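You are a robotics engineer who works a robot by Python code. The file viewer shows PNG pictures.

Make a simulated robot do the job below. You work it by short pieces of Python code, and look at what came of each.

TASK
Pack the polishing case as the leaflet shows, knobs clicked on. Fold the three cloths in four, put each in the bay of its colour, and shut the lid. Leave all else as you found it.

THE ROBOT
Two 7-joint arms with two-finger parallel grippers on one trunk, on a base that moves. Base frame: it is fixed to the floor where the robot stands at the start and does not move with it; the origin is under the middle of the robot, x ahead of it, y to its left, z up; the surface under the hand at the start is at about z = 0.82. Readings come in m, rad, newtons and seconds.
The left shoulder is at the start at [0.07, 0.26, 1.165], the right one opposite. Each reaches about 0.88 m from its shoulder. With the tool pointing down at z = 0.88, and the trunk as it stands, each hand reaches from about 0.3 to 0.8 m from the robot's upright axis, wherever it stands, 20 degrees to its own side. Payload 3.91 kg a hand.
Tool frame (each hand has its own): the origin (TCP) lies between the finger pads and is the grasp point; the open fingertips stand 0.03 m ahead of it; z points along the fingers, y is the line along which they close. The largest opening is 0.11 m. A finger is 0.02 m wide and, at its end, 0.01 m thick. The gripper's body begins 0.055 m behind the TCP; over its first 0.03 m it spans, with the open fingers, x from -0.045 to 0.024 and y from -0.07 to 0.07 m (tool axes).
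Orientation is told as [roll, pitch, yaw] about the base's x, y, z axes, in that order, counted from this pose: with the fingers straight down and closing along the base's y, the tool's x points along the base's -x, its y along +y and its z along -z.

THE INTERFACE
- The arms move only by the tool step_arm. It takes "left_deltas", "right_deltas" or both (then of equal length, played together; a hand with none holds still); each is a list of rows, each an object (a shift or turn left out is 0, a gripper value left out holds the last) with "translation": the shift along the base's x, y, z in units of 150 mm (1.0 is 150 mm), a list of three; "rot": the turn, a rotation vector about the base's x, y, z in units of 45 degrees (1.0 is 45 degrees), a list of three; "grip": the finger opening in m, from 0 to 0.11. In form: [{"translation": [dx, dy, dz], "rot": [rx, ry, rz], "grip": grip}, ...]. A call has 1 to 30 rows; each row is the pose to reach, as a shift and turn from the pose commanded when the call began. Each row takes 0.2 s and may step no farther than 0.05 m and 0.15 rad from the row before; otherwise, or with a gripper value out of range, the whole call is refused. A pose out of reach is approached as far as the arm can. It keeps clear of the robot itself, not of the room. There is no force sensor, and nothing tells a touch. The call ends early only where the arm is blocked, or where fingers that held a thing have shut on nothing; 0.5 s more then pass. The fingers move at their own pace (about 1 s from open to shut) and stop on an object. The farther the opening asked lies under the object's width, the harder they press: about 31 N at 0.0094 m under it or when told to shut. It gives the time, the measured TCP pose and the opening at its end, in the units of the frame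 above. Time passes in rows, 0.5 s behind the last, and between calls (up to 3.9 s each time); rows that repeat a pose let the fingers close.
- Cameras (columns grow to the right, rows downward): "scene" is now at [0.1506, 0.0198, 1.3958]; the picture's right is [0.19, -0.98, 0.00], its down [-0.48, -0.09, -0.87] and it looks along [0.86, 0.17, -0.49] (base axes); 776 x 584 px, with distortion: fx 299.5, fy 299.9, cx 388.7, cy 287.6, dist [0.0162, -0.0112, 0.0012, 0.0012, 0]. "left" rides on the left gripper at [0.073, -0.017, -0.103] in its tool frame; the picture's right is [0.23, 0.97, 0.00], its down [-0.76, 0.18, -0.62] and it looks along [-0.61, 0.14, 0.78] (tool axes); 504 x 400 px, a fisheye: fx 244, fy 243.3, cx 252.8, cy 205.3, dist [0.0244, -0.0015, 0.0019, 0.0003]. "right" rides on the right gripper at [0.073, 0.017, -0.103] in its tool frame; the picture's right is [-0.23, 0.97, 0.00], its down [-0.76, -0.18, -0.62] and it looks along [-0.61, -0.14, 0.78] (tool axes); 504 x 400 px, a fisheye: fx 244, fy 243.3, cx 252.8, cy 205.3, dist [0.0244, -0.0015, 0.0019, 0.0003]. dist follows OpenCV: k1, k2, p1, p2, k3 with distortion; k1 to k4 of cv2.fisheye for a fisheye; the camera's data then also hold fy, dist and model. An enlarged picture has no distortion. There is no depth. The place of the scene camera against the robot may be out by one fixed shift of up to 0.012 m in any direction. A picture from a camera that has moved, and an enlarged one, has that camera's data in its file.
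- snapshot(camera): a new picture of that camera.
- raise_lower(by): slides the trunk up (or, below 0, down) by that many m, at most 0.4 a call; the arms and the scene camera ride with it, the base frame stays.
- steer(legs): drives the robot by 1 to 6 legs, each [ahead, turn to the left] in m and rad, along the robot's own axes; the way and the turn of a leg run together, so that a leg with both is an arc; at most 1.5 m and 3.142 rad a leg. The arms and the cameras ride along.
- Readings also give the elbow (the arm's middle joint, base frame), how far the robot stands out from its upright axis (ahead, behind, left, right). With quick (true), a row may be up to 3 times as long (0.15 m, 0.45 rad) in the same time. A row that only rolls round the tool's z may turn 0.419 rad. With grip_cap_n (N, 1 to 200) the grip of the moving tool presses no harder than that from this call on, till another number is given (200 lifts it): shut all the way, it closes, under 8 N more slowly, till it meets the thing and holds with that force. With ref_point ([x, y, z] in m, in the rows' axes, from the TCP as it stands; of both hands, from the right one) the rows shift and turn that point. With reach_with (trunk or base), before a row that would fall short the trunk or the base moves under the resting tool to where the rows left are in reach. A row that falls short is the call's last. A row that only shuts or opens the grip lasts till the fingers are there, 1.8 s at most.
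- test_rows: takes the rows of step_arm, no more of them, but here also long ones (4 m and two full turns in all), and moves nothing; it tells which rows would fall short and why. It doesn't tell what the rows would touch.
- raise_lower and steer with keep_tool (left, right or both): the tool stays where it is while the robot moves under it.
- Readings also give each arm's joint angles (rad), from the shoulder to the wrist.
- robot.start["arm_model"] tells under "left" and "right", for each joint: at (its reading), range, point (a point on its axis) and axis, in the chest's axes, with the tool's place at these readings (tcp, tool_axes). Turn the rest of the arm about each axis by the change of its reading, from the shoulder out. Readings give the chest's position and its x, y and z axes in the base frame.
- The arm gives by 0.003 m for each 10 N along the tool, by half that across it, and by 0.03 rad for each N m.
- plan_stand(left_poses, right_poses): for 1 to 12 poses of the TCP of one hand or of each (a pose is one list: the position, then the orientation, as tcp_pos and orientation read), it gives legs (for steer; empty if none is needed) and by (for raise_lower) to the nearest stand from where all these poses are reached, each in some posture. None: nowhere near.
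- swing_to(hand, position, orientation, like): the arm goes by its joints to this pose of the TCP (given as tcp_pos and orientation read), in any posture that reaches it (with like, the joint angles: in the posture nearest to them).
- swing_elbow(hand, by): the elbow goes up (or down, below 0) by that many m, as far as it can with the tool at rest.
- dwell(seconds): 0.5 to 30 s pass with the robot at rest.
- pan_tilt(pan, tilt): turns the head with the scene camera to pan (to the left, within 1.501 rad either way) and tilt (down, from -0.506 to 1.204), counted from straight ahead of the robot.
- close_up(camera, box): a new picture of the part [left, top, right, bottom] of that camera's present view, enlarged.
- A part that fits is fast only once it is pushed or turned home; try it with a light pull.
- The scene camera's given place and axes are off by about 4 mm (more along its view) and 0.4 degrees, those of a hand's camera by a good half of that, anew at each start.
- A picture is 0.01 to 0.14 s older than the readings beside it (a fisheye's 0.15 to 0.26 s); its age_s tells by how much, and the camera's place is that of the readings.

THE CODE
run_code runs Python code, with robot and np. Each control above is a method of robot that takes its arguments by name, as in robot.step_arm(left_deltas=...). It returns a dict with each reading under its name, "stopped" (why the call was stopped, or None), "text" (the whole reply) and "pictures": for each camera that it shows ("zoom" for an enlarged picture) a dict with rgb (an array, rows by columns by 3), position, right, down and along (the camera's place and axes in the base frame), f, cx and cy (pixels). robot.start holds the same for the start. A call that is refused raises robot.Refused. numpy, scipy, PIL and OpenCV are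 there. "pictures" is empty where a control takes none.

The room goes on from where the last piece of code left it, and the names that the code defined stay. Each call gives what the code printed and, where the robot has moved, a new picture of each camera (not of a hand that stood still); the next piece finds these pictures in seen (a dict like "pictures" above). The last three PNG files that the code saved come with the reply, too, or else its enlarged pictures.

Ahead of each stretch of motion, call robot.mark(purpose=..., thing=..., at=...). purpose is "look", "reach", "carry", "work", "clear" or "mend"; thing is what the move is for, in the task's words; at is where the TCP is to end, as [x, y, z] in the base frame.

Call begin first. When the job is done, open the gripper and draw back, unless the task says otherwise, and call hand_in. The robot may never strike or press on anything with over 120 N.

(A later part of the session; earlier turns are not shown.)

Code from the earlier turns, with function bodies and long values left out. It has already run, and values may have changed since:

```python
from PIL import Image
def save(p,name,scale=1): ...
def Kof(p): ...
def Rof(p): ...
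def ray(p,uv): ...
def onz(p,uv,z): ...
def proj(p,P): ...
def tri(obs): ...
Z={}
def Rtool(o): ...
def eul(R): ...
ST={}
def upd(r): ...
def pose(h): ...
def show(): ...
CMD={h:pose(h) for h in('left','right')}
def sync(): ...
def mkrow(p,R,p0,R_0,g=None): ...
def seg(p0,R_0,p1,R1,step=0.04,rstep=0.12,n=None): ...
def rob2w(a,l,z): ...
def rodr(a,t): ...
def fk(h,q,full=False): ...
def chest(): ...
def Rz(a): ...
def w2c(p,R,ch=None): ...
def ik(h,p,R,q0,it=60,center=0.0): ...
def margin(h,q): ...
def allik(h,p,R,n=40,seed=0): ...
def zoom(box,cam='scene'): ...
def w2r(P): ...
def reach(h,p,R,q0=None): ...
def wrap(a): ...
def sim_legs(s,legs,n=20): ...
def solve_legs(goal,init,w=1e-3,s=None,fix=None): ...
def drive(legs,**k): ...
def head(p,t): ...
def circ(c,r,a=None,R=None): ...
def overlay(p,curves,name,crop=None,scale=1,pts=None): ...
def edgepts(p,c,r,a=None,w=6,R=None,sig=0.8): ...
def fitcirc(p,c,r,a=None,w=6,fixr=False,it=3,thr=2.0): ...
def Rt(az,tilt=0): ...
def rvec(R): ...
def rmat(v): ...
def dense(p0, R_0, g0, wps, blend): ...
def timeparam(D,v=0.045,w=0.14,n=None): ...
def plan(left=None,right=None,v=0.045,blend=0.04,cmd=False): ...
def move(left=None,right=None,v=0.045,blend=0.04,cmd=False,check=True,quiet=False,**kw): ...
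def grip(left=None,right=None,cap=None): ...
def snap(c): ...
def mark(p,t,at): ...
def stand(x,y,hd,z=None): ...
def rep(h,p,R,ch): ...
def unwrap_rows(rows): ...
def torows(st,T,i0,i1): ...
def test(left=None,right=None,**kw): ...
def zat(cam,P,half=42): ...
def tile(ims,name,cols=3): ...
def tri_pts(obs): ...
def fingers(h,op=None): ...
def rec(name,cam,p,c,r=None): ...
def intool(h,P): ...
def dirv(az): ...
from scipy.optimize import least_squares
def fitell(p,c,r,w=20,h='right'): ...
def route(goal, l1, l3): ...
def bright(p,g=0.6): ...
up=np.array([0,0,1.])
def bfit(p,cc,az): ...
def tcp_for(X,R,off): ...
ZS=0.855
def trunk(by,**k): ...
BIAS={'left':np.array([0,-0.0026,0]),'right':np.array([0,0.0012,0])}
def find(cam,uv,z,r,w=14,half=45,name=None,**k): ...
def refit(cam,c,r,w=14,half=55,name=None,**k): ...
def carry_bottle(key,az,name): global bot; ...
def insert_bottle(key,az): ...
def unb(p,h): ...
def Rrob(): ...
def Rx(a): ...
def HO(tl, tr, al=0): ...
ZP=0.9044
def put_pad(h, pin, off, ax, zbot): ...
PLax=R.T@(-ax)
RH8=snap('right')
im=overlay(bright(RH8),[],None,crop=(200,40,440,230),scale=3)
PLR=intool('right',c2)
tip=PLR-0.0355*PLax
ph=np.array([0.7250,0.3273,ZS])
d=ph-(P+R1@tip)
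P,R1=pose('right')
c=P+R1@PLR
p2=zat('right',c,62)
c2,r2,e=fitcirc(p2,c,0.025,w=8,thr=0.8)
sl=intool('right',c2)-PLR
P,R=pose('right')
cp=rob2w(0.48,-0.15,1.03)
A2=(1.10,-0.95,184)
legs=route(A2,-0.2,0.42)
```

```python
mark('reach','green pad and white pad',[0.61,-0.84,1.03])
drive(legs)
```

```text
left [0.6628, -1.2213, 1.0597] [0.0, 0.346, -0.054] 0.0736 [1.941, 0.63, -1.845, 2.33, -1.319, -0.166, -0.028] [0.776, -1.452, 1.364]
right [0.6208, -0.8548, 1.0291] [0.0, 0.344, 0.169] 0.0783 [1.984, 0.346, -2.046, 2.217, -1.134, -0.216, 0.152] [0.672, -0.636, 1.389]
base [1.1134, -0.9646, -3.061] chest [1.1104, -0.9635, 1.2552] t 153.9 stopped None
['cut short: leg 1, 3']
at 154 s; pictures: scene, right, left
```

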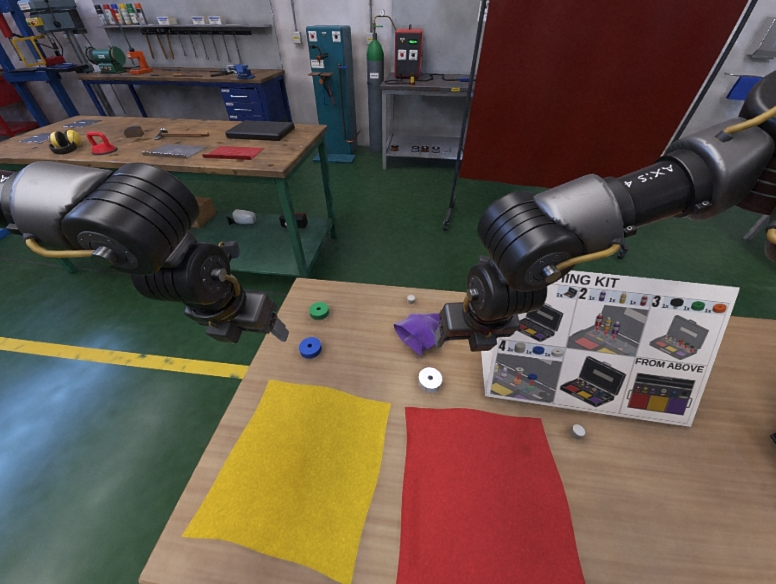

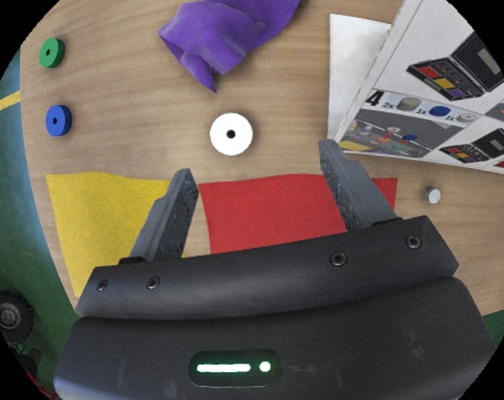

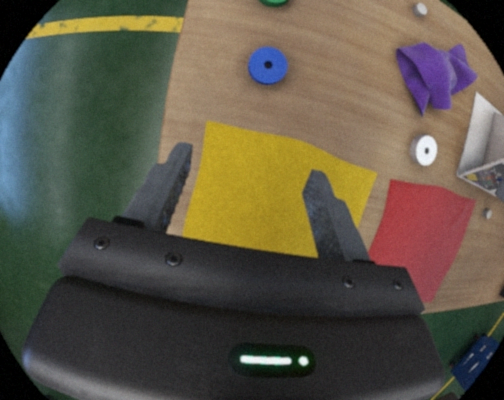

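```python
cwh,_,pwh=find('right',[231,133],0.839,0.027,name='white')
cbl,_,pbl=find('left',[268,65],0.839,0.027,name='blue')
cgr,_,pgr=find('right',[52,52],0.839,0.027,name='green',half=34)
white=cwh-pose('right')[1]@BIAS['right'];blue=cbl-pose('left')[1]@BIAS['left']
green=np.array([0.4080,-1.2125,0.839])
def padgrasp(c,az): return np.r_[c[:2],0.8545]-0.0075*dirv(az)
gl=padgrasp(green,178);gr=padgrasp(white,188)
Lw=[(gl+[0.015,0,0.06],Rt(178,20),0.078),(gl,None,None,0.025)]
Rw=[(gr+[0.004,0.004,0.06],Rt(188,20),0.078),(gr,None,None,0.025)]
print(test(Lw,Rw))
mark('reach','green pad and white pad',gl)
move(Lw,Rw,blend=0.03)
cg_,_,p1=refit('left',green+pose('left')[1]@BIAS['left'],0.027,w=25,half=68,name='green');cw_,_,p2=refit('right',white+pose('right')[1]@BIAS['right'],0.027,w=25,half=68,name='white')
print(intool('left',cg_),intool('right',cw_))
tile([overlay(p1,[circ(cg_,0.027)],None),overlay(p2,[circ(cw_,0.027)],None)],'o.png')
```

```text
white right [ 0.5968 -0.8968  0.839 ] r 0.02706 res 5e-05
blue left [ 0.5382 -1.2038  0.839 ] r 0.02678 res 5e-05
green right [ 0.4081 -1.2113  0.839 ] r 0.02683 res 7e-05
(10, 'every row is in reach')
left 10 rows; at [ 0.4163 -1.2133  0.8549] err mm [ 0.8 -0.5  0.4] rot [-0.003 -0.002 -0.004] open 0.0776 q [1.466, 0.216, -2.037, 0.937, -0.841, -0.026, -0.88]
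right 10 rows; at [ 0.6053 -0.8973  0.8552] err mm [ 0.8 -0.4  0.7] rot [0.003 0.    0.002] open 0.0783 q [1.583, 0.182, -2.178, 1.868, -0.986, -0.504, 0.005]
green left [ 0.4111 -1.216   0.839 ] r 0.02676 res 5e-05
white right [ 0.5978 -0.8973  0.839 ] r 0.02727 res 4e-05
[-0.0006 -0.0028  0.0167] [0.0014 0.001  0.0178]
at 156 s; pictures: scene, right, left, o.png
```

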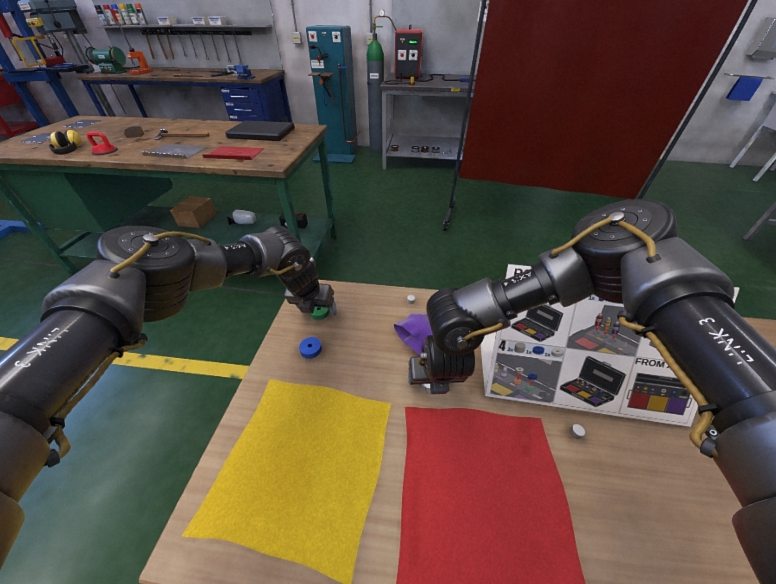

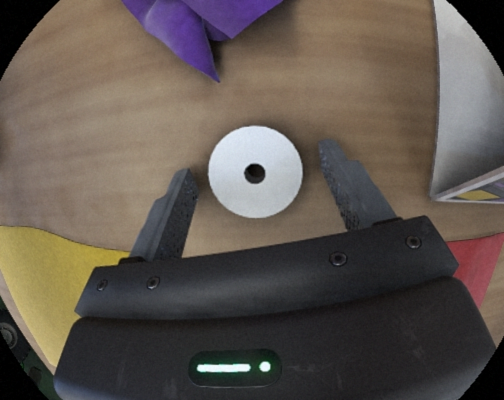

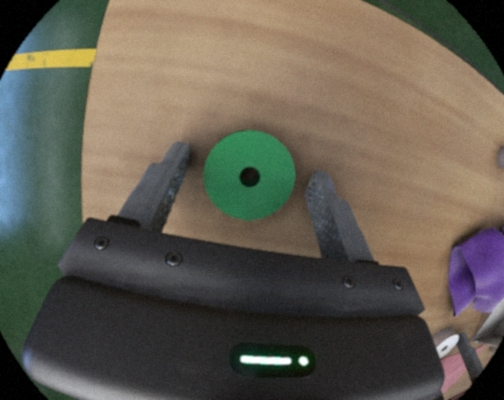

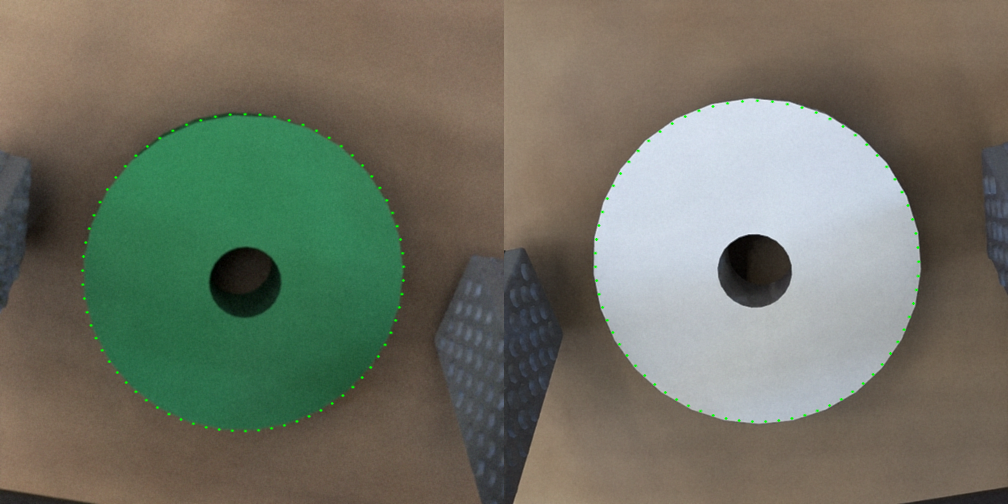

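```python
grip(left=0.0455,right=0.0455)
HP={'left':intool('left',cg_),'right':intool('right',cw_)};HA={h:pose(h)[1].T@up for h in HP}
cl=rob2w(0.50,0.13,1.02);cr_=rob2w(0.46,-0.17,1.03)
mark('carry','green pad and white pad',cl)
move(left=[(pose('left')[0]+[0.005,0,0.07],),(cl,Rrob()@Rt(-8,20))],right=[(pose('right')[0]+[0.005,0,0.07],),(cr_,Rrob()@Rt(12,20))],blend=0.03)
def heldpad(h):
    P,R=pose(h);c=P+R@HP[h];p2=zat(h,c,64);c2,r2,e=fitcirc(p2,c,0.0058,w=12);print(h,'hole in tool',intool(h,c2),'was',HP[h],'r',round(r2,5),'open',ST[h+'_opening'])
    return intool(h,c2),overlay(p2,[circ(c2,r2),circ(c2-0.018*R@HA[h],r2),circ(c2,0.027)],None)
tile([heldpad(h)[1] for h in HP],'o.png')
```

```text
left opening 0.0473 None
right opening 0.0467 None
left 8 rows; at [ 0.6263 -1.1331  1.0208] err mm [0.8 1.3 0.8] rot [-0.    -0.     0.001] open 0.0467 q [1.868, 0.344, -1.913, 2.121, -1.237, -0.234, 0.038]
right 8 rows; at [ 0.6423 -0.8312  1.0296] err mm [ 1.1  1.  -0.4] rot [-0.004  0.002  0.001] open 0.0463 q [1.993, 0.438, -2.049, 2.335, -1.119, -0.267, 0.047]
left hole in tool [-0.0005 -0.002   0.0166] was [-0.0008 -0.0031  0.0165] r 0.00561 open 0.0467
right hole in tool [0.0021 0.0009 0.0179] was [0.0011 0.001  0.0175] r 0.00575 open 0.0463
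at 160 s; pictures: scene, right, left, o.png
```

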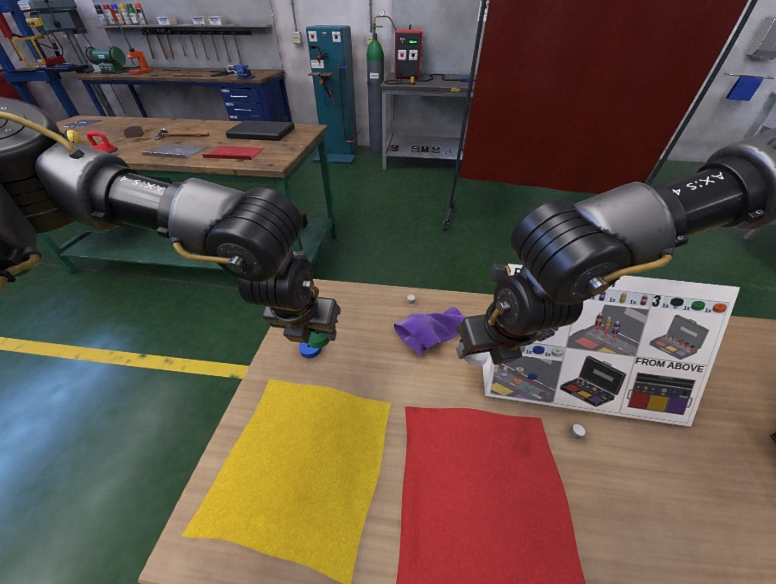

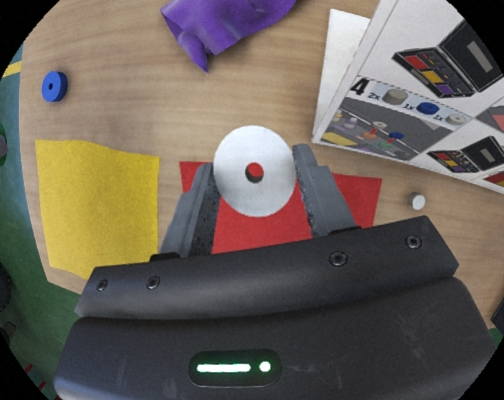

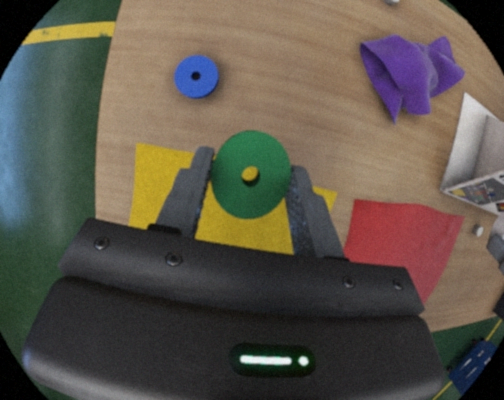

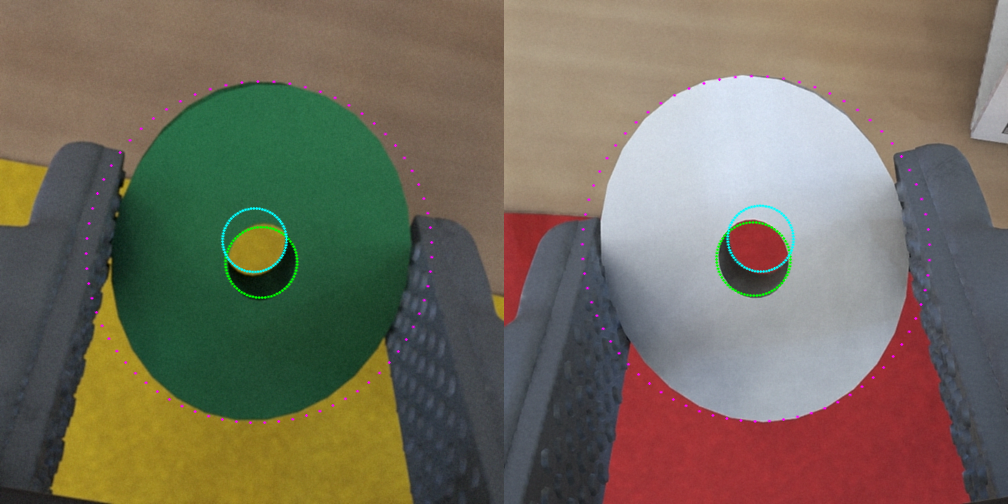

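```python
BST=(1.265,-0.05,157)
legs=route(BST,-0.3,0.25);print(legs)
mark('carry','green pad and white pad',[0.76,0.03,1.02])
drive(legs)
```

```text
[[-0.3, -1.7468893732290782], [0.9054948541991804, 0.0], [0.25, 1.2648709916804899]]
left [0.7521, 0.0714, 1.0212] [-0.002, 0.349, -0.541] 0.0467 [1.866, 0.346, -1.911, 2.122, -1.239, -0.234, 0.037] [0.73, -0.171, 1.3511]
right [0.9062, 0.3325, 1.0303] [-0.005, 0.349, -0.196] 0.0463 [1.993, 0.443, -2.044, 2.33, -1.119, -0.258, 0.04] [1.048, 0.518, 1.386]
base [1.2611, -0.0021, 2.745] chest [1.2605, -0.0028, 1.2543] t 172.7 stopped None
['cut short: leg 1']
at 173 s; pictures: scene, right, left
```

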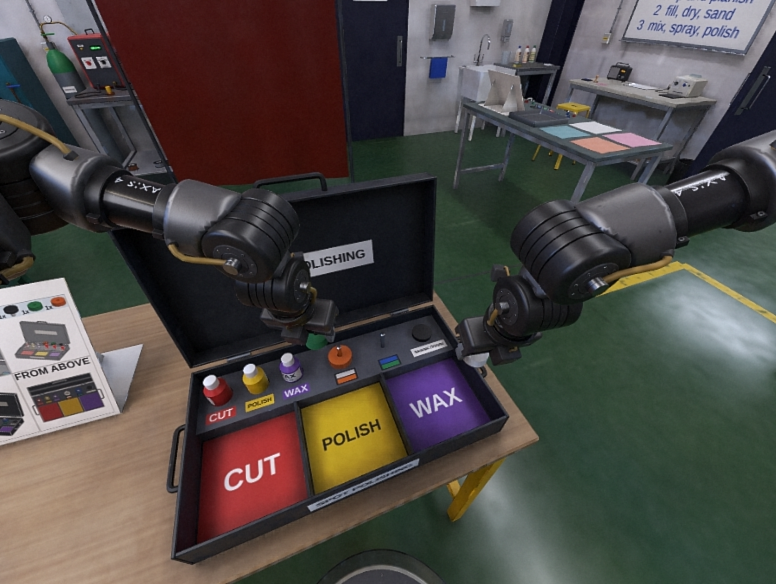

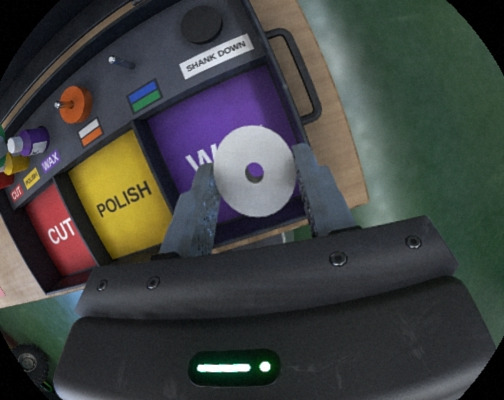

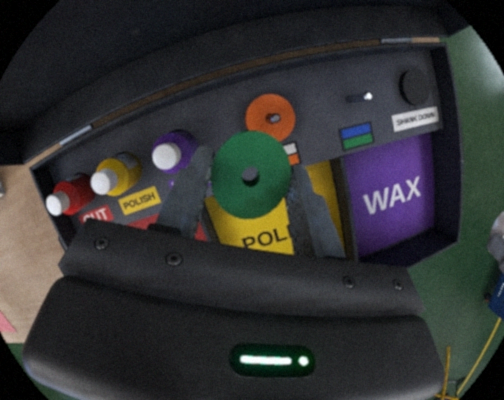

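```python
PINT={1:np.array([0.7196,0.1155,ZP]),2:np.array([0.7228,0.2216,ZP])}
def pad_hover(h,k,az):
    R=Rt(az,20);return tcp_for(PINT[k]+R@BIAS[h]-0.04*dirv(az)+[0,0,0.018+0.025],R,HP[h]),R
def pad_insert(h,k,zbot):
    c0=PINT[k]+pose(h)[1]@BIAS[h]
    p=zat(h,c0,30)
    # search the flat top of the pin near the expected place
    best=None
    for dx in(-0.002,0,0.002):
        for dy in(-0.002,0,0.002):
            c1,r1,e=fitcirc(p,c0+[dx,dy,0],0.003,w=10);sc=e+abs(r1-0.003)
            if best is None or sc<best[0]: best=(sc,c1,r1)
    _,c1,r1=best;print('pin',c1,r1,'expected',c0);rec('pin%d'%k,h,p,c1,r1)
    off,im=heldpad(h)
    tile([overlay(bright(p),[circ(c1,r1),circ(c1-[0,0,0.002],0.005)],None),im],'o2.png')
    assert abs(r1-0.003)<0.0003 and np.linalg.norm(c1-c0)<0.004 and np.linalg.norm(off-HP[h])<0.003
    put_pad(h,c1,off,HA[h],zbot)
hv,Rh=pad_hover('left',2,152)
print(test(right=[(tcp_for(PINT[1]+[0,0,0.03],Rt(185,20),HP['right']),Rt(185,20)),(tcp_for(PINT[1]+[0,0,-0.012],Rt(185,20),HP['right']),)]))
mark('carry','green pad',tcp_for(PINT[2]-[0,0,0.03],Rh,HP['left']))
move(left=[(hv+[0,-0.03,0.025],),(hv,Rh)])
pad_insert('left',2,ZS)
```

```text
(9, 'right hand would fall short: row 7, 8, 9 (row 7: the arm would meet the other arm; short by 0.022 m and 0.017 rad; the last pose is in reach with the trunk moved by 0.15 m; with reach_with the robot looks for a place from which the rows are in reach)')
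left 5 rows; at [0.7611 0.1997 0.9627] err mm [-1.6 -1.2 -0.5] rot [ 0.002  0.003 -0.001] open 0.0467 q [1.71, 0.005, -1.92, 1.677, -1.211, -0.25, 0.003]
pin [0.7241 0.2188 0.9044] 0.002991594684453093 expected [0.7216 0.2193 0.9044]
left hole in tool [-0.0007 -0.0017  0.0166] was [-0.0008 -0.0031  0.0165] r 0.00562 open 0.0467
left 4 rows; at [0.7287 0.218  0.9429] err mm [-0.8  0.2 -0.3] rot [-0.002  0.001  0.001] open 0.0467 q [1.677, -0.021, -1.972, 1.497, -1.129, -0.215, -0.14]
pin - hole bottom mm [ 0.8355 -0.1386 -4.7318]
left 2 rows; at [0.7299 0.2176 0.9317] err mm [ 0.4 -0.3  0.5] rot [0. 0. 0.] open 0.0467 q [1.656, -0.024, -1.981, 1.491, -1.117, -0.232, -0.143]
shift in hand mm [-0.2602 -0.1474 -0.0956] 0.0055781602881561695 pin-hole [-0.3645  0.2614  6.4682]
left 4 rows; at [0.7301 0.2175 0.89  ] err mm [ 0.2 -0.1  0.2] rot [0. 0. 0.] open 0.0467 q [1.578, -0.037, -2.021, 1.431, -1.063, -0.281, -0.185]
at 179 s; pictures: scene, left, o2.png, o.png
```

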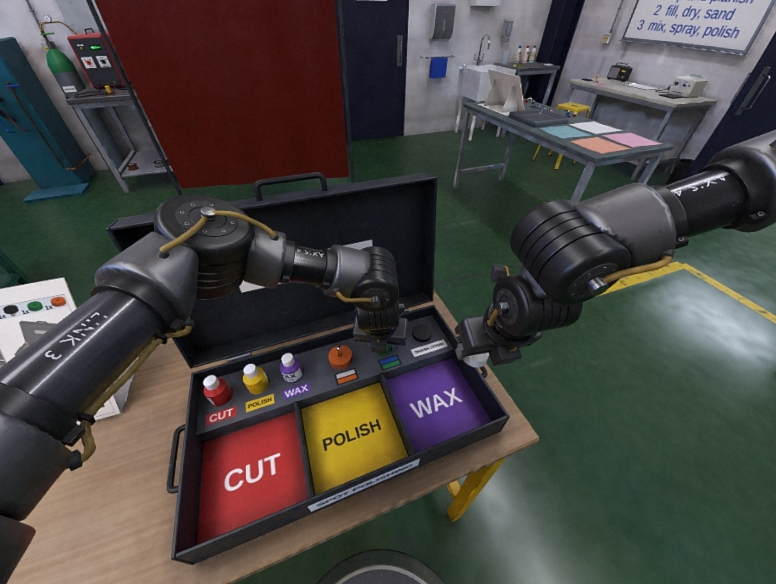

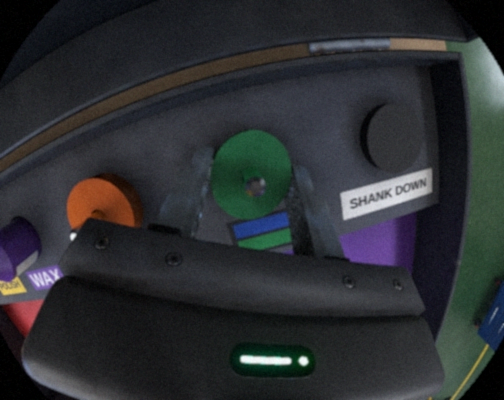

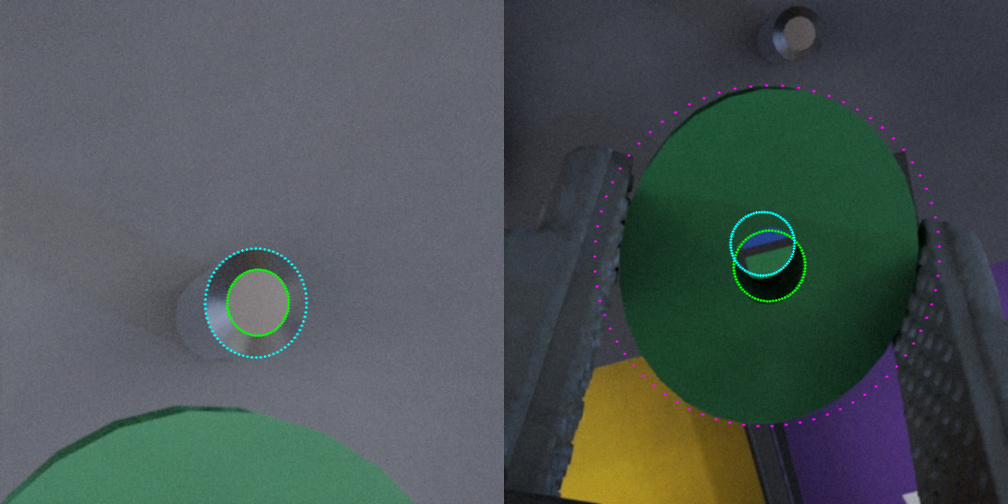

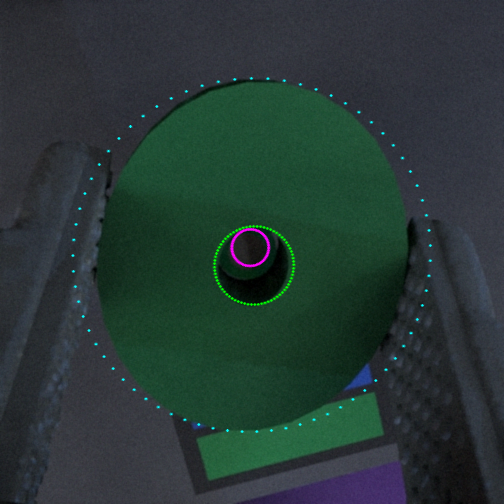

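```python
P,R=pose('left')
hv,Rh=pad_hover('right',1,185)
cl=rob2w(0.48,0.30,1.04)
Lw=[(P+[0.003,0,0.075],),(P+[0.02,-0.12,0.125],),(cl,Rrob()@Rt(-5,20),0.078)]
Pr=pose('right')[0]
Rw=[(Pr+[-0.02,-0.02,0],None,None,0.008),(hv+[0.02,0.03,0.035],),(hv,Rh)]
print(test(Lw,Rw+[(tcp_for(PINT[1]+[0,0,0.03],Rh,HP['right']),),(tcp_for(PINT[1]+[0,0,-0.012],Rh,HP['right']),)],blend=0.03))
print(test(Lw,Rw,blend=0.03))
```

```text
(13, 'every row is in reach')
(11, 'every row is in reach')
at 179 s; pictures: scene
```

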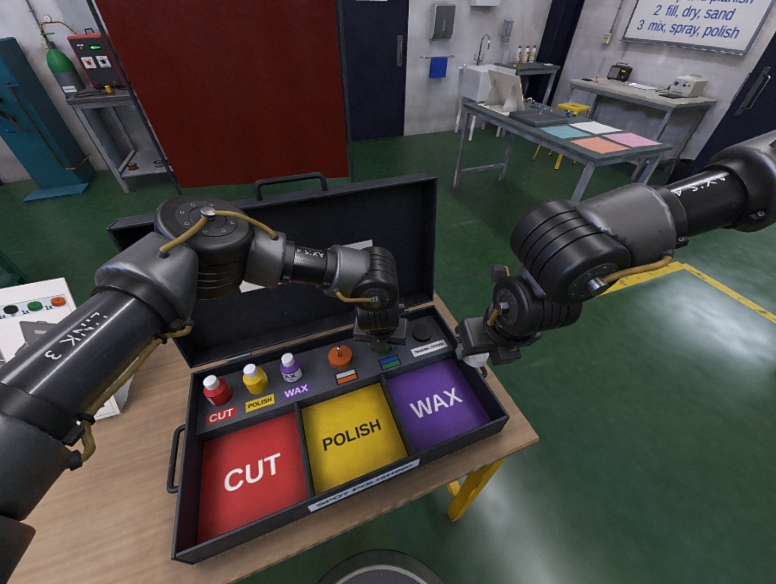

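```python
mark('clear','green pad',cl)
grip(left=0.066)
mark('carry','white pad',tcp_for(PINT[1]-[0,0,0.012],Rh,HP['right']))
move(Lw,Rw,blend=0.03)
pad_insert('right',1,ZS+0.018)
```

```text
left opening 0.0657 None
left 11 rows; at [ 0.7035 -0.094   1.0404] err mm [ 1.  -0.6  0.4] rot [ 0.001 -0.003 -0.002] open 0.0777 q [2.0, 0.84, -2.03, 2.281, -1.197, -0.206, -0.265]
right 11 rows; at [0.7666 0.1191 0.9636] err mm [ 0.2 -0.7  0.1] rot [0.002 0.    0.003] open 0.0463 q [1.794, -0.166, -2.023, 1.655, -0.984, -0.159, -0.244]
pin [0.721  0.1175 0.9044] 0.0030039762306515506 expected [0.7195 0.1167 0.9044]
right hole in tool [0.0015 0.0011 0.0177] was [0.0011 0.001  0.0175] r 0.00552 open 0.0463
right 4 rows; at [0.728  0.1176 0.9436] err mm [-0.5  0.5  0.1] rot [-0.     0.    -0.002] open 0.0463 q [1.737, -0.211, -2.061, 1.456, -0.939, -0.106, -0.37]
pin - hole bottom mm [ 0.5394 -0.4993 -5.1002]
right 2 rows; at [0.7285 0.1169 0.9316] err mm [-0.  -0.2  0.1] rot [0. 0. 0.] open 0.0463 q [1.714, -0.215, -2.073, 1.443, -0.929, -0.122, -0.379]
shift in hand mm [ 0.3181 -0.1412  0.1155] 0.005755440106380708 pin-hole [0.0394 0.2007 6.8998]
right 2 rows; at [0.7291 0.1171 0.9088] err mm [0.6 0.2 0.7] rot [0. 0. 0.] open 0.0463 q [1.649, -0.211, -2.063, 1.41, -0.937, -0.168, -0.419]
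at 185 s; pictures: scene, right, left, o2.png, o.png
```

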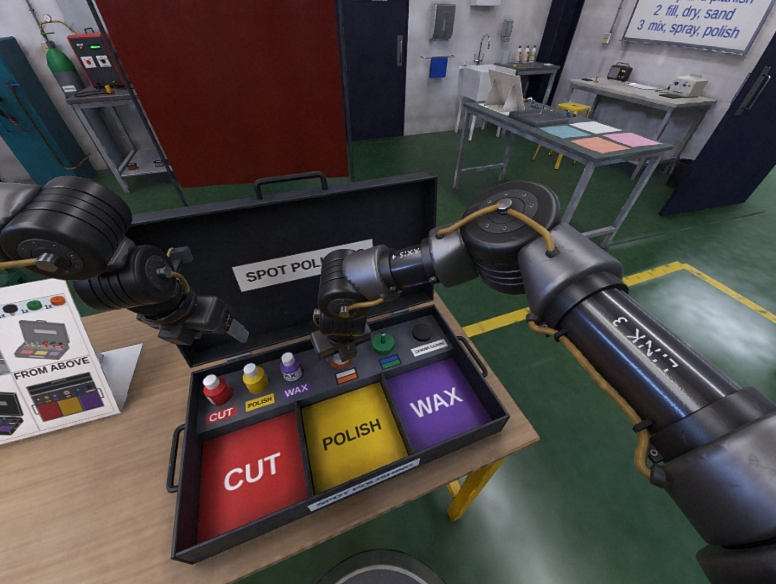

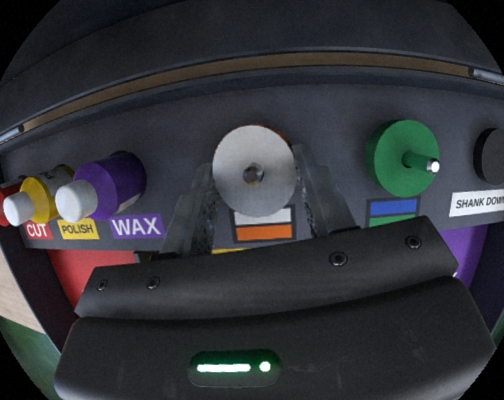

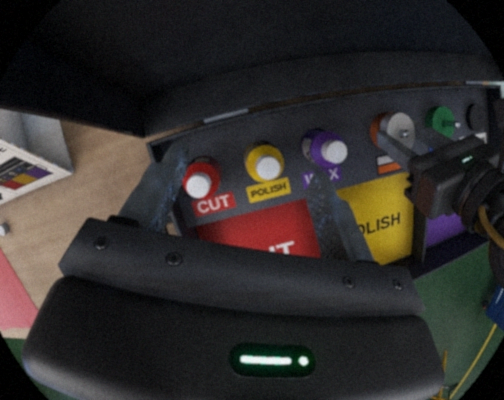

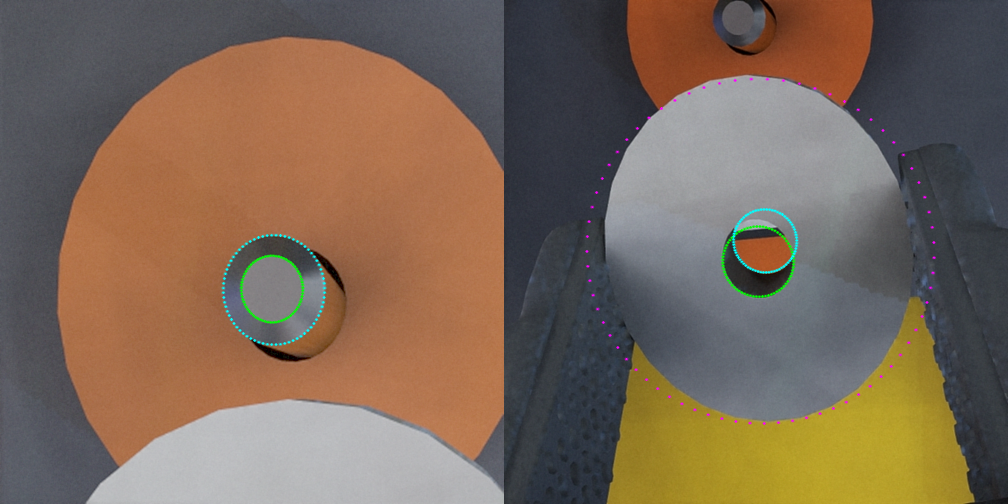

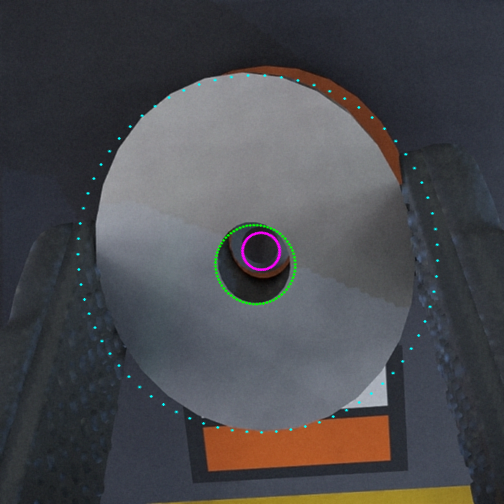

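```python
P,R=pose('right')
cp=rob2w(0.47,-0.12,1.04)
mark('clear','white pad',cp)
grip(right=0.066)
move(right=[(P+[0.003,0,0.06],),(cp,Rrob()@Rt(-5,20),0.05)],blend=0.03)
LEAF=np.array([[0.62+(0.466-0.62)*u+0.035*w,-0.783+0.013*u+0.42*w,0.821+0.26*u] for u in np.linspace(0,1,12) for w in np.linspace(0,1,15)])
def segd(P,a,b):
    t=np.clip((P-a)@(b-a)/((b-a)@(b-a)),0,1);return np.linalg.norm(P-a-np.outer(t,b-a),axis=1).min()
def clear_leaf(h,p,R,ch):
    pc,Rc=w2c(np.array(p),R,ch);q=reach(h,pc,Rc)
    if q is None: return None
    pts=fk(h,q,True)[2]@ch[1].T+ch[0]
    return q.round(2),pts[3].round(2),[round(segd(LEAF,pts[i],pts[j]),3) for i,j in((1,3),(3,4),(4,5))]
for st in((1.10,-0.95,203),(1.10,-1.0,200),(1.08,-1.0,197),(1.12,-1.03,200)):
    for az in(165,190):
        print(st,az,clear_leaf('right',[0.345,-0.953,0.854],Rt(az,20),stand(*st)),rep('left',[0.545,-1.2,0.854],Rt(190,20),stand(*st))[1])
```

```text
right opening 0.0663 None
right 8 rows; at [0.873  0.2901 1.04  ] err mm [-0.9 -0.   0. ] rot [-0.006  0.003  0.001] open 0.0503 q [1.997, 0.227, -1.991, 2.204, -1.218, -0.164, 0.44]
(1.1, -0.95, 203) 165 (array([ 1.46,  0.28, -2.02,  0.9 , -1.05, -0.14, -0.21]), array([ 0.57, -0.81,  1.2 ]), [np.float64(0.161), np.float64(0.139), np.float64(0.207)]) 0.41
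(1.1, -0.95, 203) 190 (array([ 1.46,  0.4 , -1.98,  1.05, -0.92, -0.15, -0.65]), array([ 0.56, -0.77,  1.2 ]), [np.float64(0.154), np.float64(0.111), np.float64(0.169)]) 0.41
(1.1, -1.0, 200) 165 (array([ 1.46,  0.32, -2.01,  0.95, -1.03, -0.16, -0.27]), array([ 0.57, -0.82,  1.2 ]), [np.float64(0.167), np.float64(0.144), np.float64(0.206)]) 0.38
(1.1, -1.0, 200) 190 (array([ 1.46,  0.44, -1.98,  1.07, -0.9 , -0.15, -0.72]), array([ 0.57, -0.77,  1.2 ]), [np.float64(0.16), np.float64(0.115), np.float64(0.168)]) 0.38
(1.08, -1.0, 197) 165 (array([ 1.47,  0.27, -2.01,  0.99, -1.04, -0.17, -0.23]), array([ 0.56, -0.81,  1.2 ]), [np.float64(0.161), np.float64(0.139), np.float64(0.206)]) 0.43
(1.08, -1.0, 197) 190 (array([ 1.46,  0.38, -1.98,  1.11, -0.91, -0.17, -0.69]), array([ 0.56, -0.77,  1.2 ]), [np.float64(0.156), np.float64(0.112), np.float64(0.168)]) 0.43
(1.12, -1.03, 200) 165 (array([ 1.45,  0.36, -2.  ,  0.88, -1.  , -0.12, -0.36]), array([ 0.59, -0.83,  1.2 ]), [np.float64(0.183), np.float64(0.155), np.float64(0.206)]) 0.28
(1.12, -1.03, 200) 190 (array([ 1.45,  0.47, -1.98,  1.  , -0.87, -0.09, -0.8 ]), array([ 0.59, -0.79,  1.2 ]), [np.float64(0.174), np.float64(0.125), np.float64(0.169)]) 0.28
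at 188 s; pictures: scene, right
```

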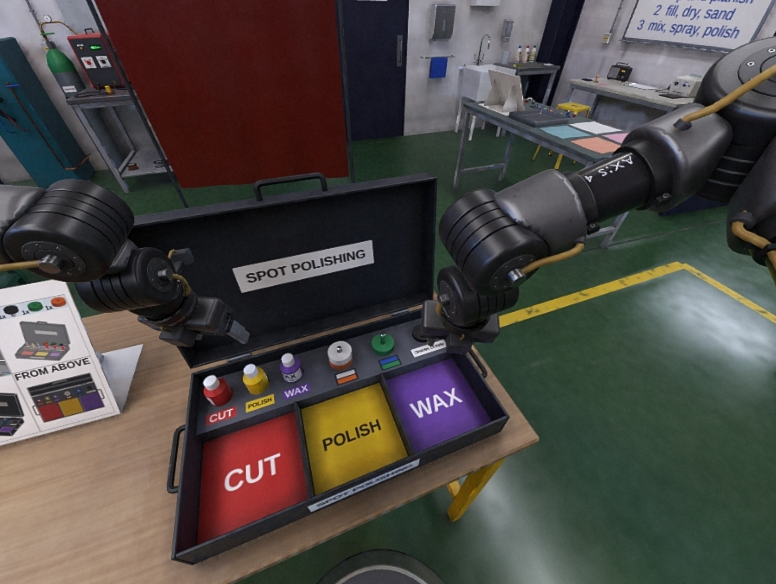

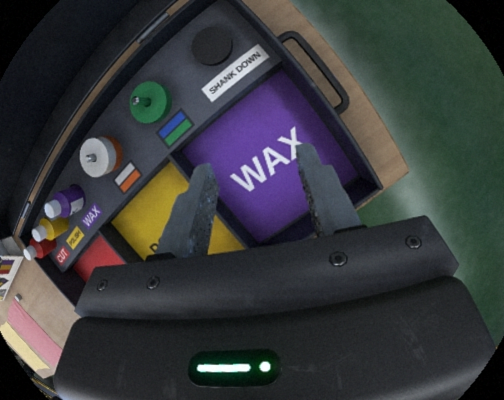

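```python
A3=(1.085,-0.95,200)
legs=route(A3,-0.16,0.42);print(legs);print(sim_legs(ST['robot x, y, heading'],legs,3).round(2))
mark('reach','blue pad and far knob',[0.6,-1.0,1.04])
drive(legs)
```

```text
[[-0.16, 1.8920316117174802], [0.7048401096465865, 0.0], [0.42, -1.146373107086162]]
[[ 1.31 -0.01  3.38]
 [ 1.36  0.02  4.01]
 [ 1.38  0.07  4.64]
 [ 1.36 -0.16  4.64]
 [ 1.34 -0.4   4.64]
 [ 1.33 -0.63  4.64]
 [ 1.29 -0.77  4.25]
 [ 1.2  -0.88  3.87]
 [ 1.09 -0.95  3.49]]
left [0.7151, -1.4084, 1.0401] [0.002, 0.347, 0.258] 0.0777 [2.005, 0.836, -2.042, 2.278, -1.187, -0.208, -0.267] [0.934, -1.566, 1.358]
right [0.5815, -1.011, 1.0404] [0.0, 0.349, 0.26] 0.0503 [1.997, 0.222, -1.99, 2.201, -1.223, -0.159, 0.442] [0.565, -0.808, 1.399]
base [1.0666, -0.9627, -2.799] chest [1.0646, -0.9657, 1.2551] t 199.9 stopped None
['cut short: leg 1, 3']
at 200 s; pictures: scene, right, left
```

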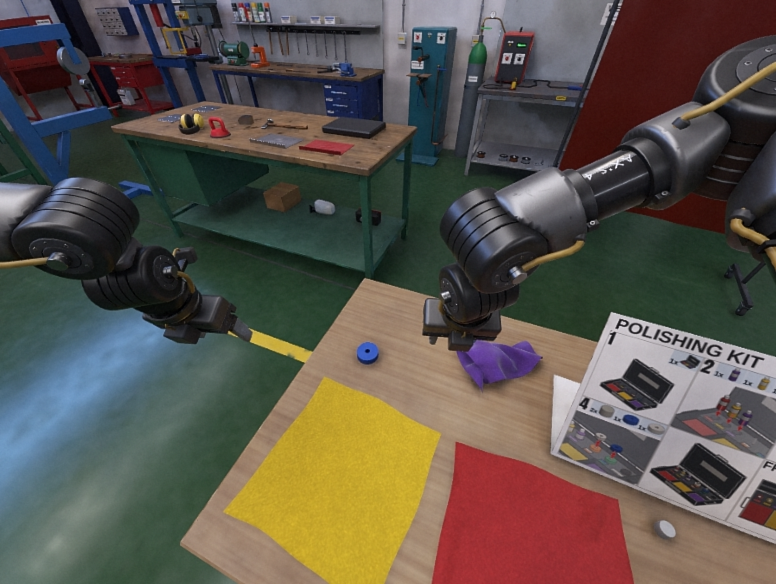

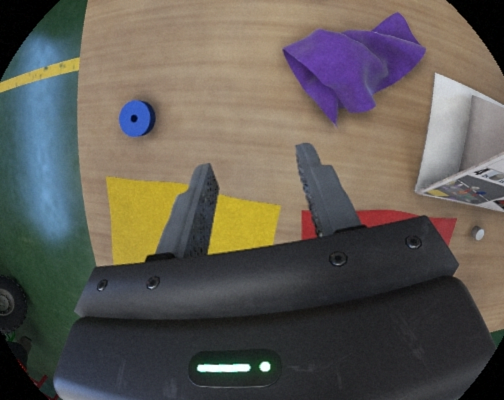

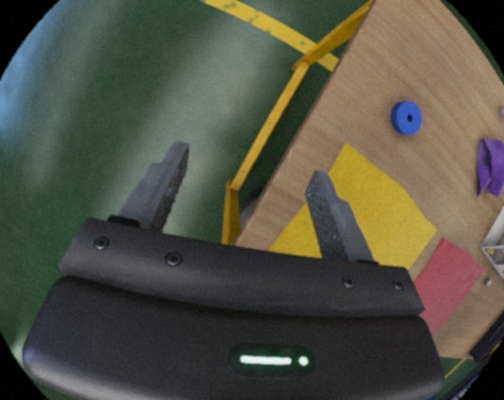

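```python
cbl,_,pbl=find('right',[136,118],0.839,0.027,name='blue');b1=cbl-pose('right')[1]@BIAS['right']
cbl,_,pbl=find('left',[408,118],0.839,0.027,name='blue');b2=cbl-pose('left')[1]@BIAS['left'];print(b1,b2,blue)
blue=(b1+b2+blue)/3
gl=padgrasp(blue,188);knobA=np.array([0.342,-0.952,0.837])
gk=padgrasp(knobA,172)
Lw=[(gl+[0.012,-0.008,0.06],Rt(188,20),0.078),(gl,None,None,0.025)]
Rw=[(gk+[0.07,-0.01,0.11],Rt(176,20),0.045),(gk+[0.008,0,0.06],Rt(172,20))]
print(test(Lw,Rw+[(gk,)]))
mark('reach','blue pad and far knob',gl)
move(Lw,Rw,blend=0.03)
cb_,_,p1=refit('left',blue+pose('left')[1]@BIAS['left'],0.027,w=25,half=68,name='blue');print(intool('left',cb_))
```

```text
blue right [ 0.5369 -1.2018  0.839 ] r 0.02704 res 5e-05
blue left [ 0.5409 -1.2042  0.839 ] r 0.02683 res 6e-05
[ 0.5372 -1.203   0.839 ] [ 0.5402 -1.2017  0.839 ] [ 0.5383 -1.2012  0.839 ]
(10, 'every row is in reach')
left 10 rows; at [ 0.5458 -1.2013  0.8545] err mm [-0.2 -0.4  0. ] rot [-0.002  0.002 -0.001] open 0.0777 q [1.529, 0.089, -2.075, 1.522, -0.942, -0.349, -0.36]
right 10 rows; at [ 0.3572 -0.9534  0.9142] err mm [-0.2 -0.4 -0.3] rot [0.    0.002 0.002] open 0.0463 q [1.656, 0.332, -2.124, 1.314, -1.051, -0.143, -0.075]
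blue left [ 0.5383 -1.2051  0.839 ] r 0.02666 res 5e-05
[ 0.0021 -0.0027  0.0173]
at 203 s; pictures: scene, right, left, 399_zoom.png, 402_zoom.png, 407_zoom.png
```

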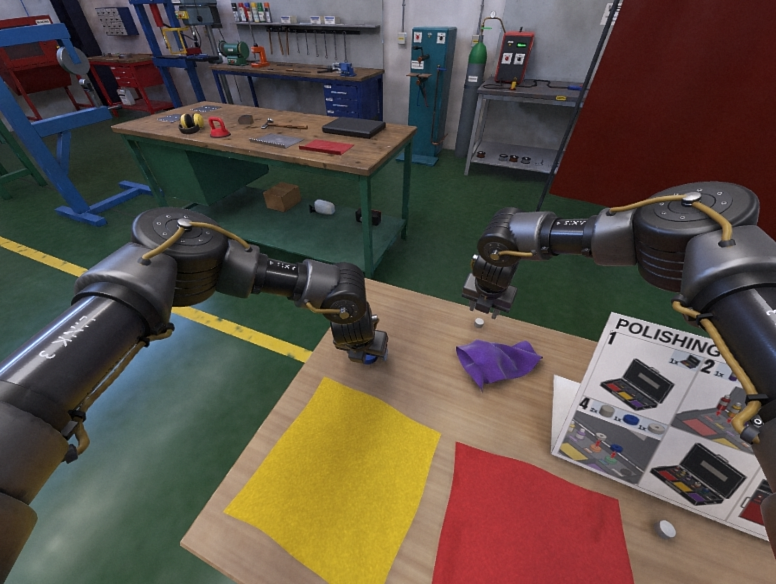

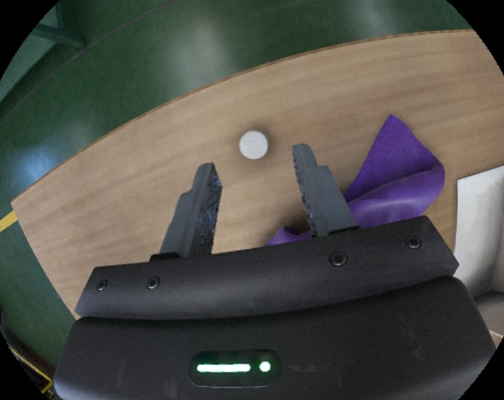

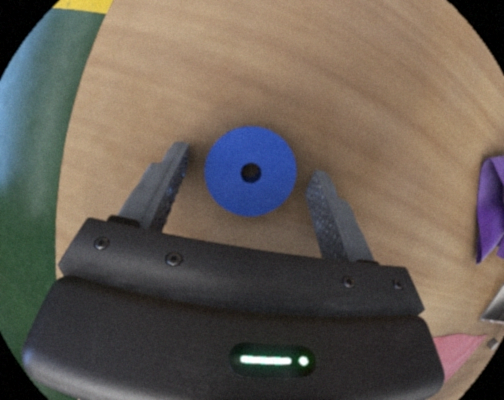

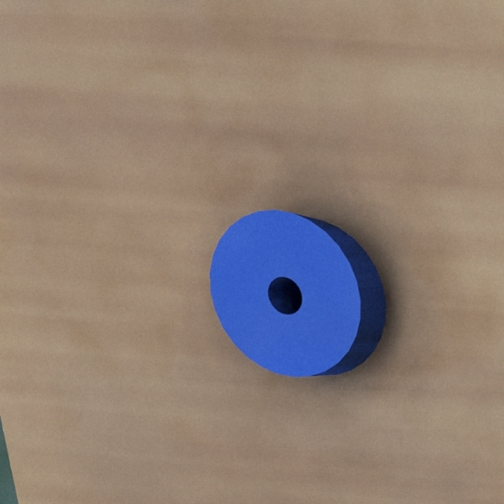

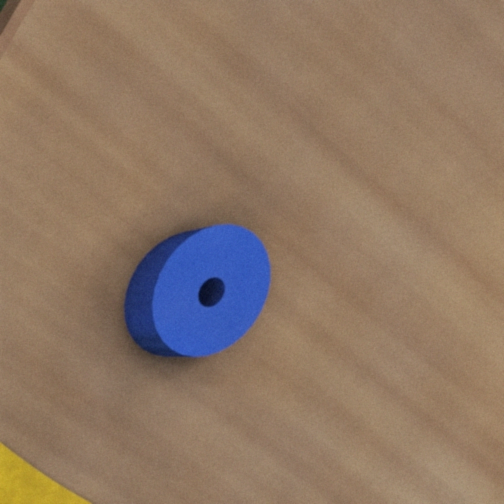

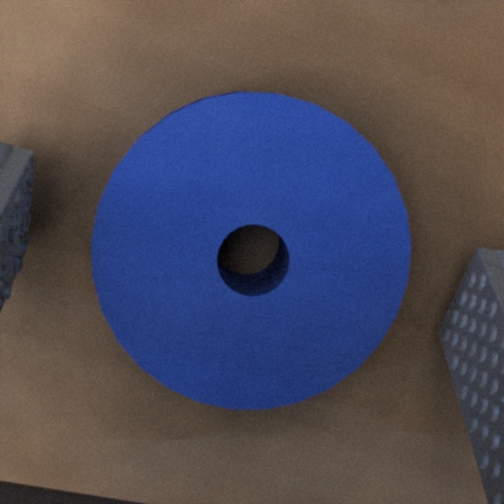

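```python
ckA,rk,pkA=find('right',[254,145],0.837,0.0118,name='knobA',half=34)
R=Rt(172,20);gk=np.r_[(ckA-R@BIAS['right'])[:2],0.854]-0.008*dirv(172)
mark('reach','far knob',gk)
move(right=[(gk+[0.001,0,0.025],R),(gk,R,None,0.018)],v=0.025)
ck_,rk_,p2=refit('right',ckA,0.0118,w=14,half=42,name='knobA');print(intool('right',ck_))
assert abs(intool('right',ck_)[1]-0.0012)<0.004
grip(left=0.0455,right=0.0)
ck3,rk3,p3=refit('right',ck_,0.0118,w=14,half=42);print(intool('right',ck3))
HP={'left':intool('left',cb_),'right':intool('right',ck3)};HA={h:pose(h)[1].T@up for h in HP}
tile([overlay(pkA,[circ(ckA,rk)],None),overlay(p2,[circ(ck_,rk_)],None),overlay(p3,[circ(ck3,rk3),circ(ck3-[0,0,0.016],rk3)],None)],'o.png')
```

```text
knobA right [ 0.3377 -0.952   0.837 ] r 0.01178 res 7e-05
right 4 rows; at [ 0.3454 -0.9542  0.8537] err mm [-0.1  0.1 -0.3] rot [-0. -0. -0.] open 0.0463 q [1.532, 0.283, -2.15, 1.145, -0.956, -0.147, -0.155]
knobA right [ 0.3369 -0.952   0.837 ] r 0.0117 res 0.0001
[0.0025 0.0009 0.0187]
left opening 0.0473 None
right opening 0.0226 None
None right [ 0.3368 -0.9521  0.837 ] r 0.01181 res 0.0001
[0.002  0.0012 0.0195]
at 205 s; pictures: scene, right, left, o.png
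```

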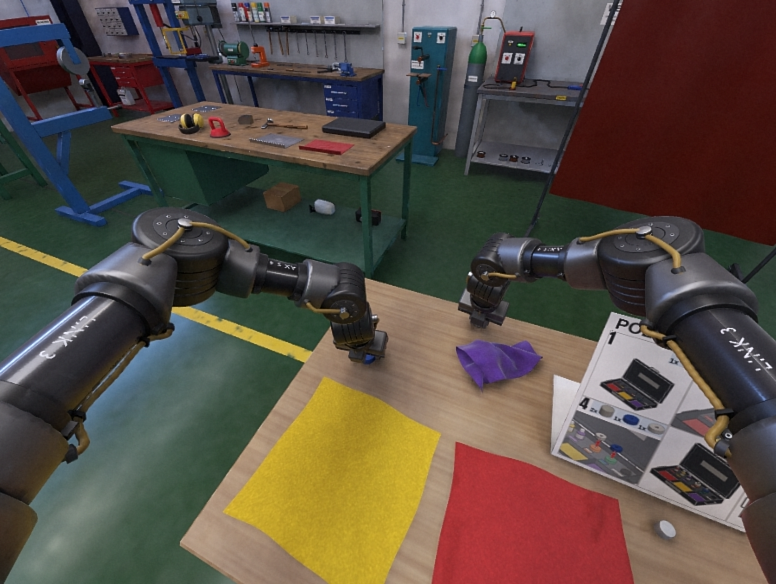

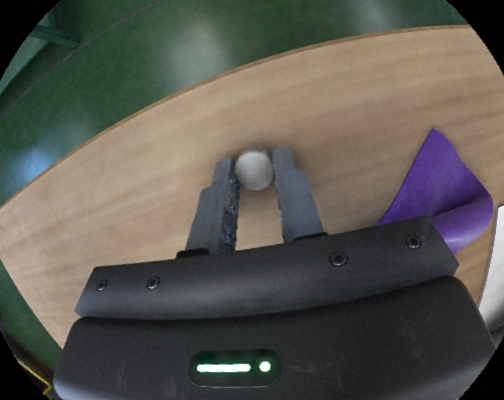

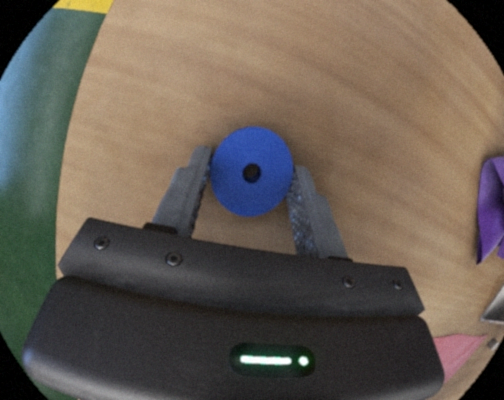

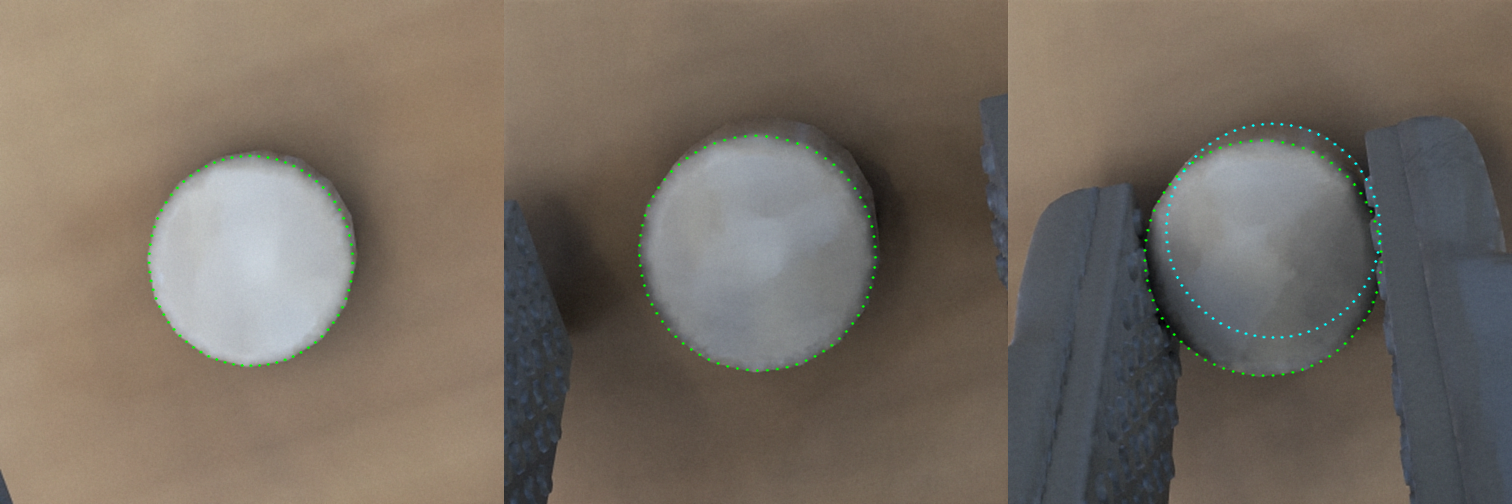

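```python
cl=rob2w(0.50,0.13,1.02);cr_=rob2w(0.48,-0.17,1.03)
mark('carry','blue pad and knob',cl)
move(left=[(pose('left')[0]+[0.005,0,0.07],),(cl,Rrob()@Rt(-8,20))],right=[(pose('right')[0]+[0.005,0,0.09],),(cr_,Rrob()@Rt(10,20))],blend=0.03)
o,im=heldpad('left')
PC=np.array([0.47,-0.89,0.84])
PUR=[zat('right',PC,85),zat('left',PC,60),zat('scene',PC,45)]
assert ST['right_opening']>0.02 and np.linalg.norm(o-HP['left'])<0.003
def goto(goal,l1,l3):
    legs=route(goal,l1,l3);drive(legs[:1])
    s=ST['robot x, y, heading']
    f=lambda v:(lambda e:np.r_[e[0]-goal[0],e[1]-goal[1],wrap(e[2]-np.radians(goal[2]))])(sim_legs(s,[[v[0],v[1]],[l3,v[2]]],1)[-1])
    v=least_squares(f,[legs[1][0],0,legs[2][1]]).x
    l=[[float(v[0]),float(v[1])],[l3,float(v[2])]];print(l);drive(l)
mark('carry','blue pad and knob',[0.76,0.03,1.02])
goto((1.26,-0.055,157.5),-0.34,0.25)
tile([overlay(bright(p,0.8),[],None) for p in PUR],'o.png')
```

```text
left 8 rows; at [ 0.639  -1.2528  1.0197] err mm [-0.3  0.3 -0.3] rot [ 0.003 -0.001  0.   ] open 0.0467 q [1.88, 0.339, -1.937, 2.121, -1.21, -0.234, 0.04]
right 8 rows; at [ 0.5578 -0.9642  1.0284] err mm [ 0.4 -0.4 -1.6] rot [0.001 0.003 0.002] open 0.0226 q [1.948, 0.45, -2.0, 2.257, -1.166, -0.246, 0.007]
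left hole in tool [ 0.002  -0.0021  0.0171] was [ 0.0018 -0.0033  0.0171] r 0.00564 open 0.0467
left [1.2101, -0.6318, 1.0199] [0.004, 0.347, -1.813] 0.0467 [1.878, 0.339, -1.937, 2.122, -1.211, -0.234, 0.042] [0.973, -0.682, 1.356]
right [1.5055, -0.6821, 1.0286] [0.002, 0.351, -1.498] 0.0226 [1.946, 0.452, -1.998, 2.255, -1.166, -0.246, 0.003] [1.725, -0.779, 1.373]
base [1.2864, -1.1361, 1.468] chest [1.2865, -1.1388, 1.2551] t 213.7 stopped None
['cut short: leg 1']
[[0.8854602410109431, -0.003961641448696569], [0.25, 1.2848552133398574]]
left [0.7341, -0.0213, 1.0192] [0.003, 0.347, -0.492] 0.0467 [1.878, 0.337, -1.936, 2.121, -1.211, -0.234, 0.042] [0.724, -0.263, 1.355]
right [0.8558, 0.2525, 1.0284] [0.003, 0.349, -0.176] 0.0226 [1.946, 0.454, -1.998, 2.253, -1.168, -0.246, 0.003] [1.005, 0.442, 1.3719]
base [1.2438, -0.0698, 2.782] chest [1.2439, -0.0732, 1.2551] t 222.0 stopped None
[]
at 222 s; pictures: scene, right, left
```

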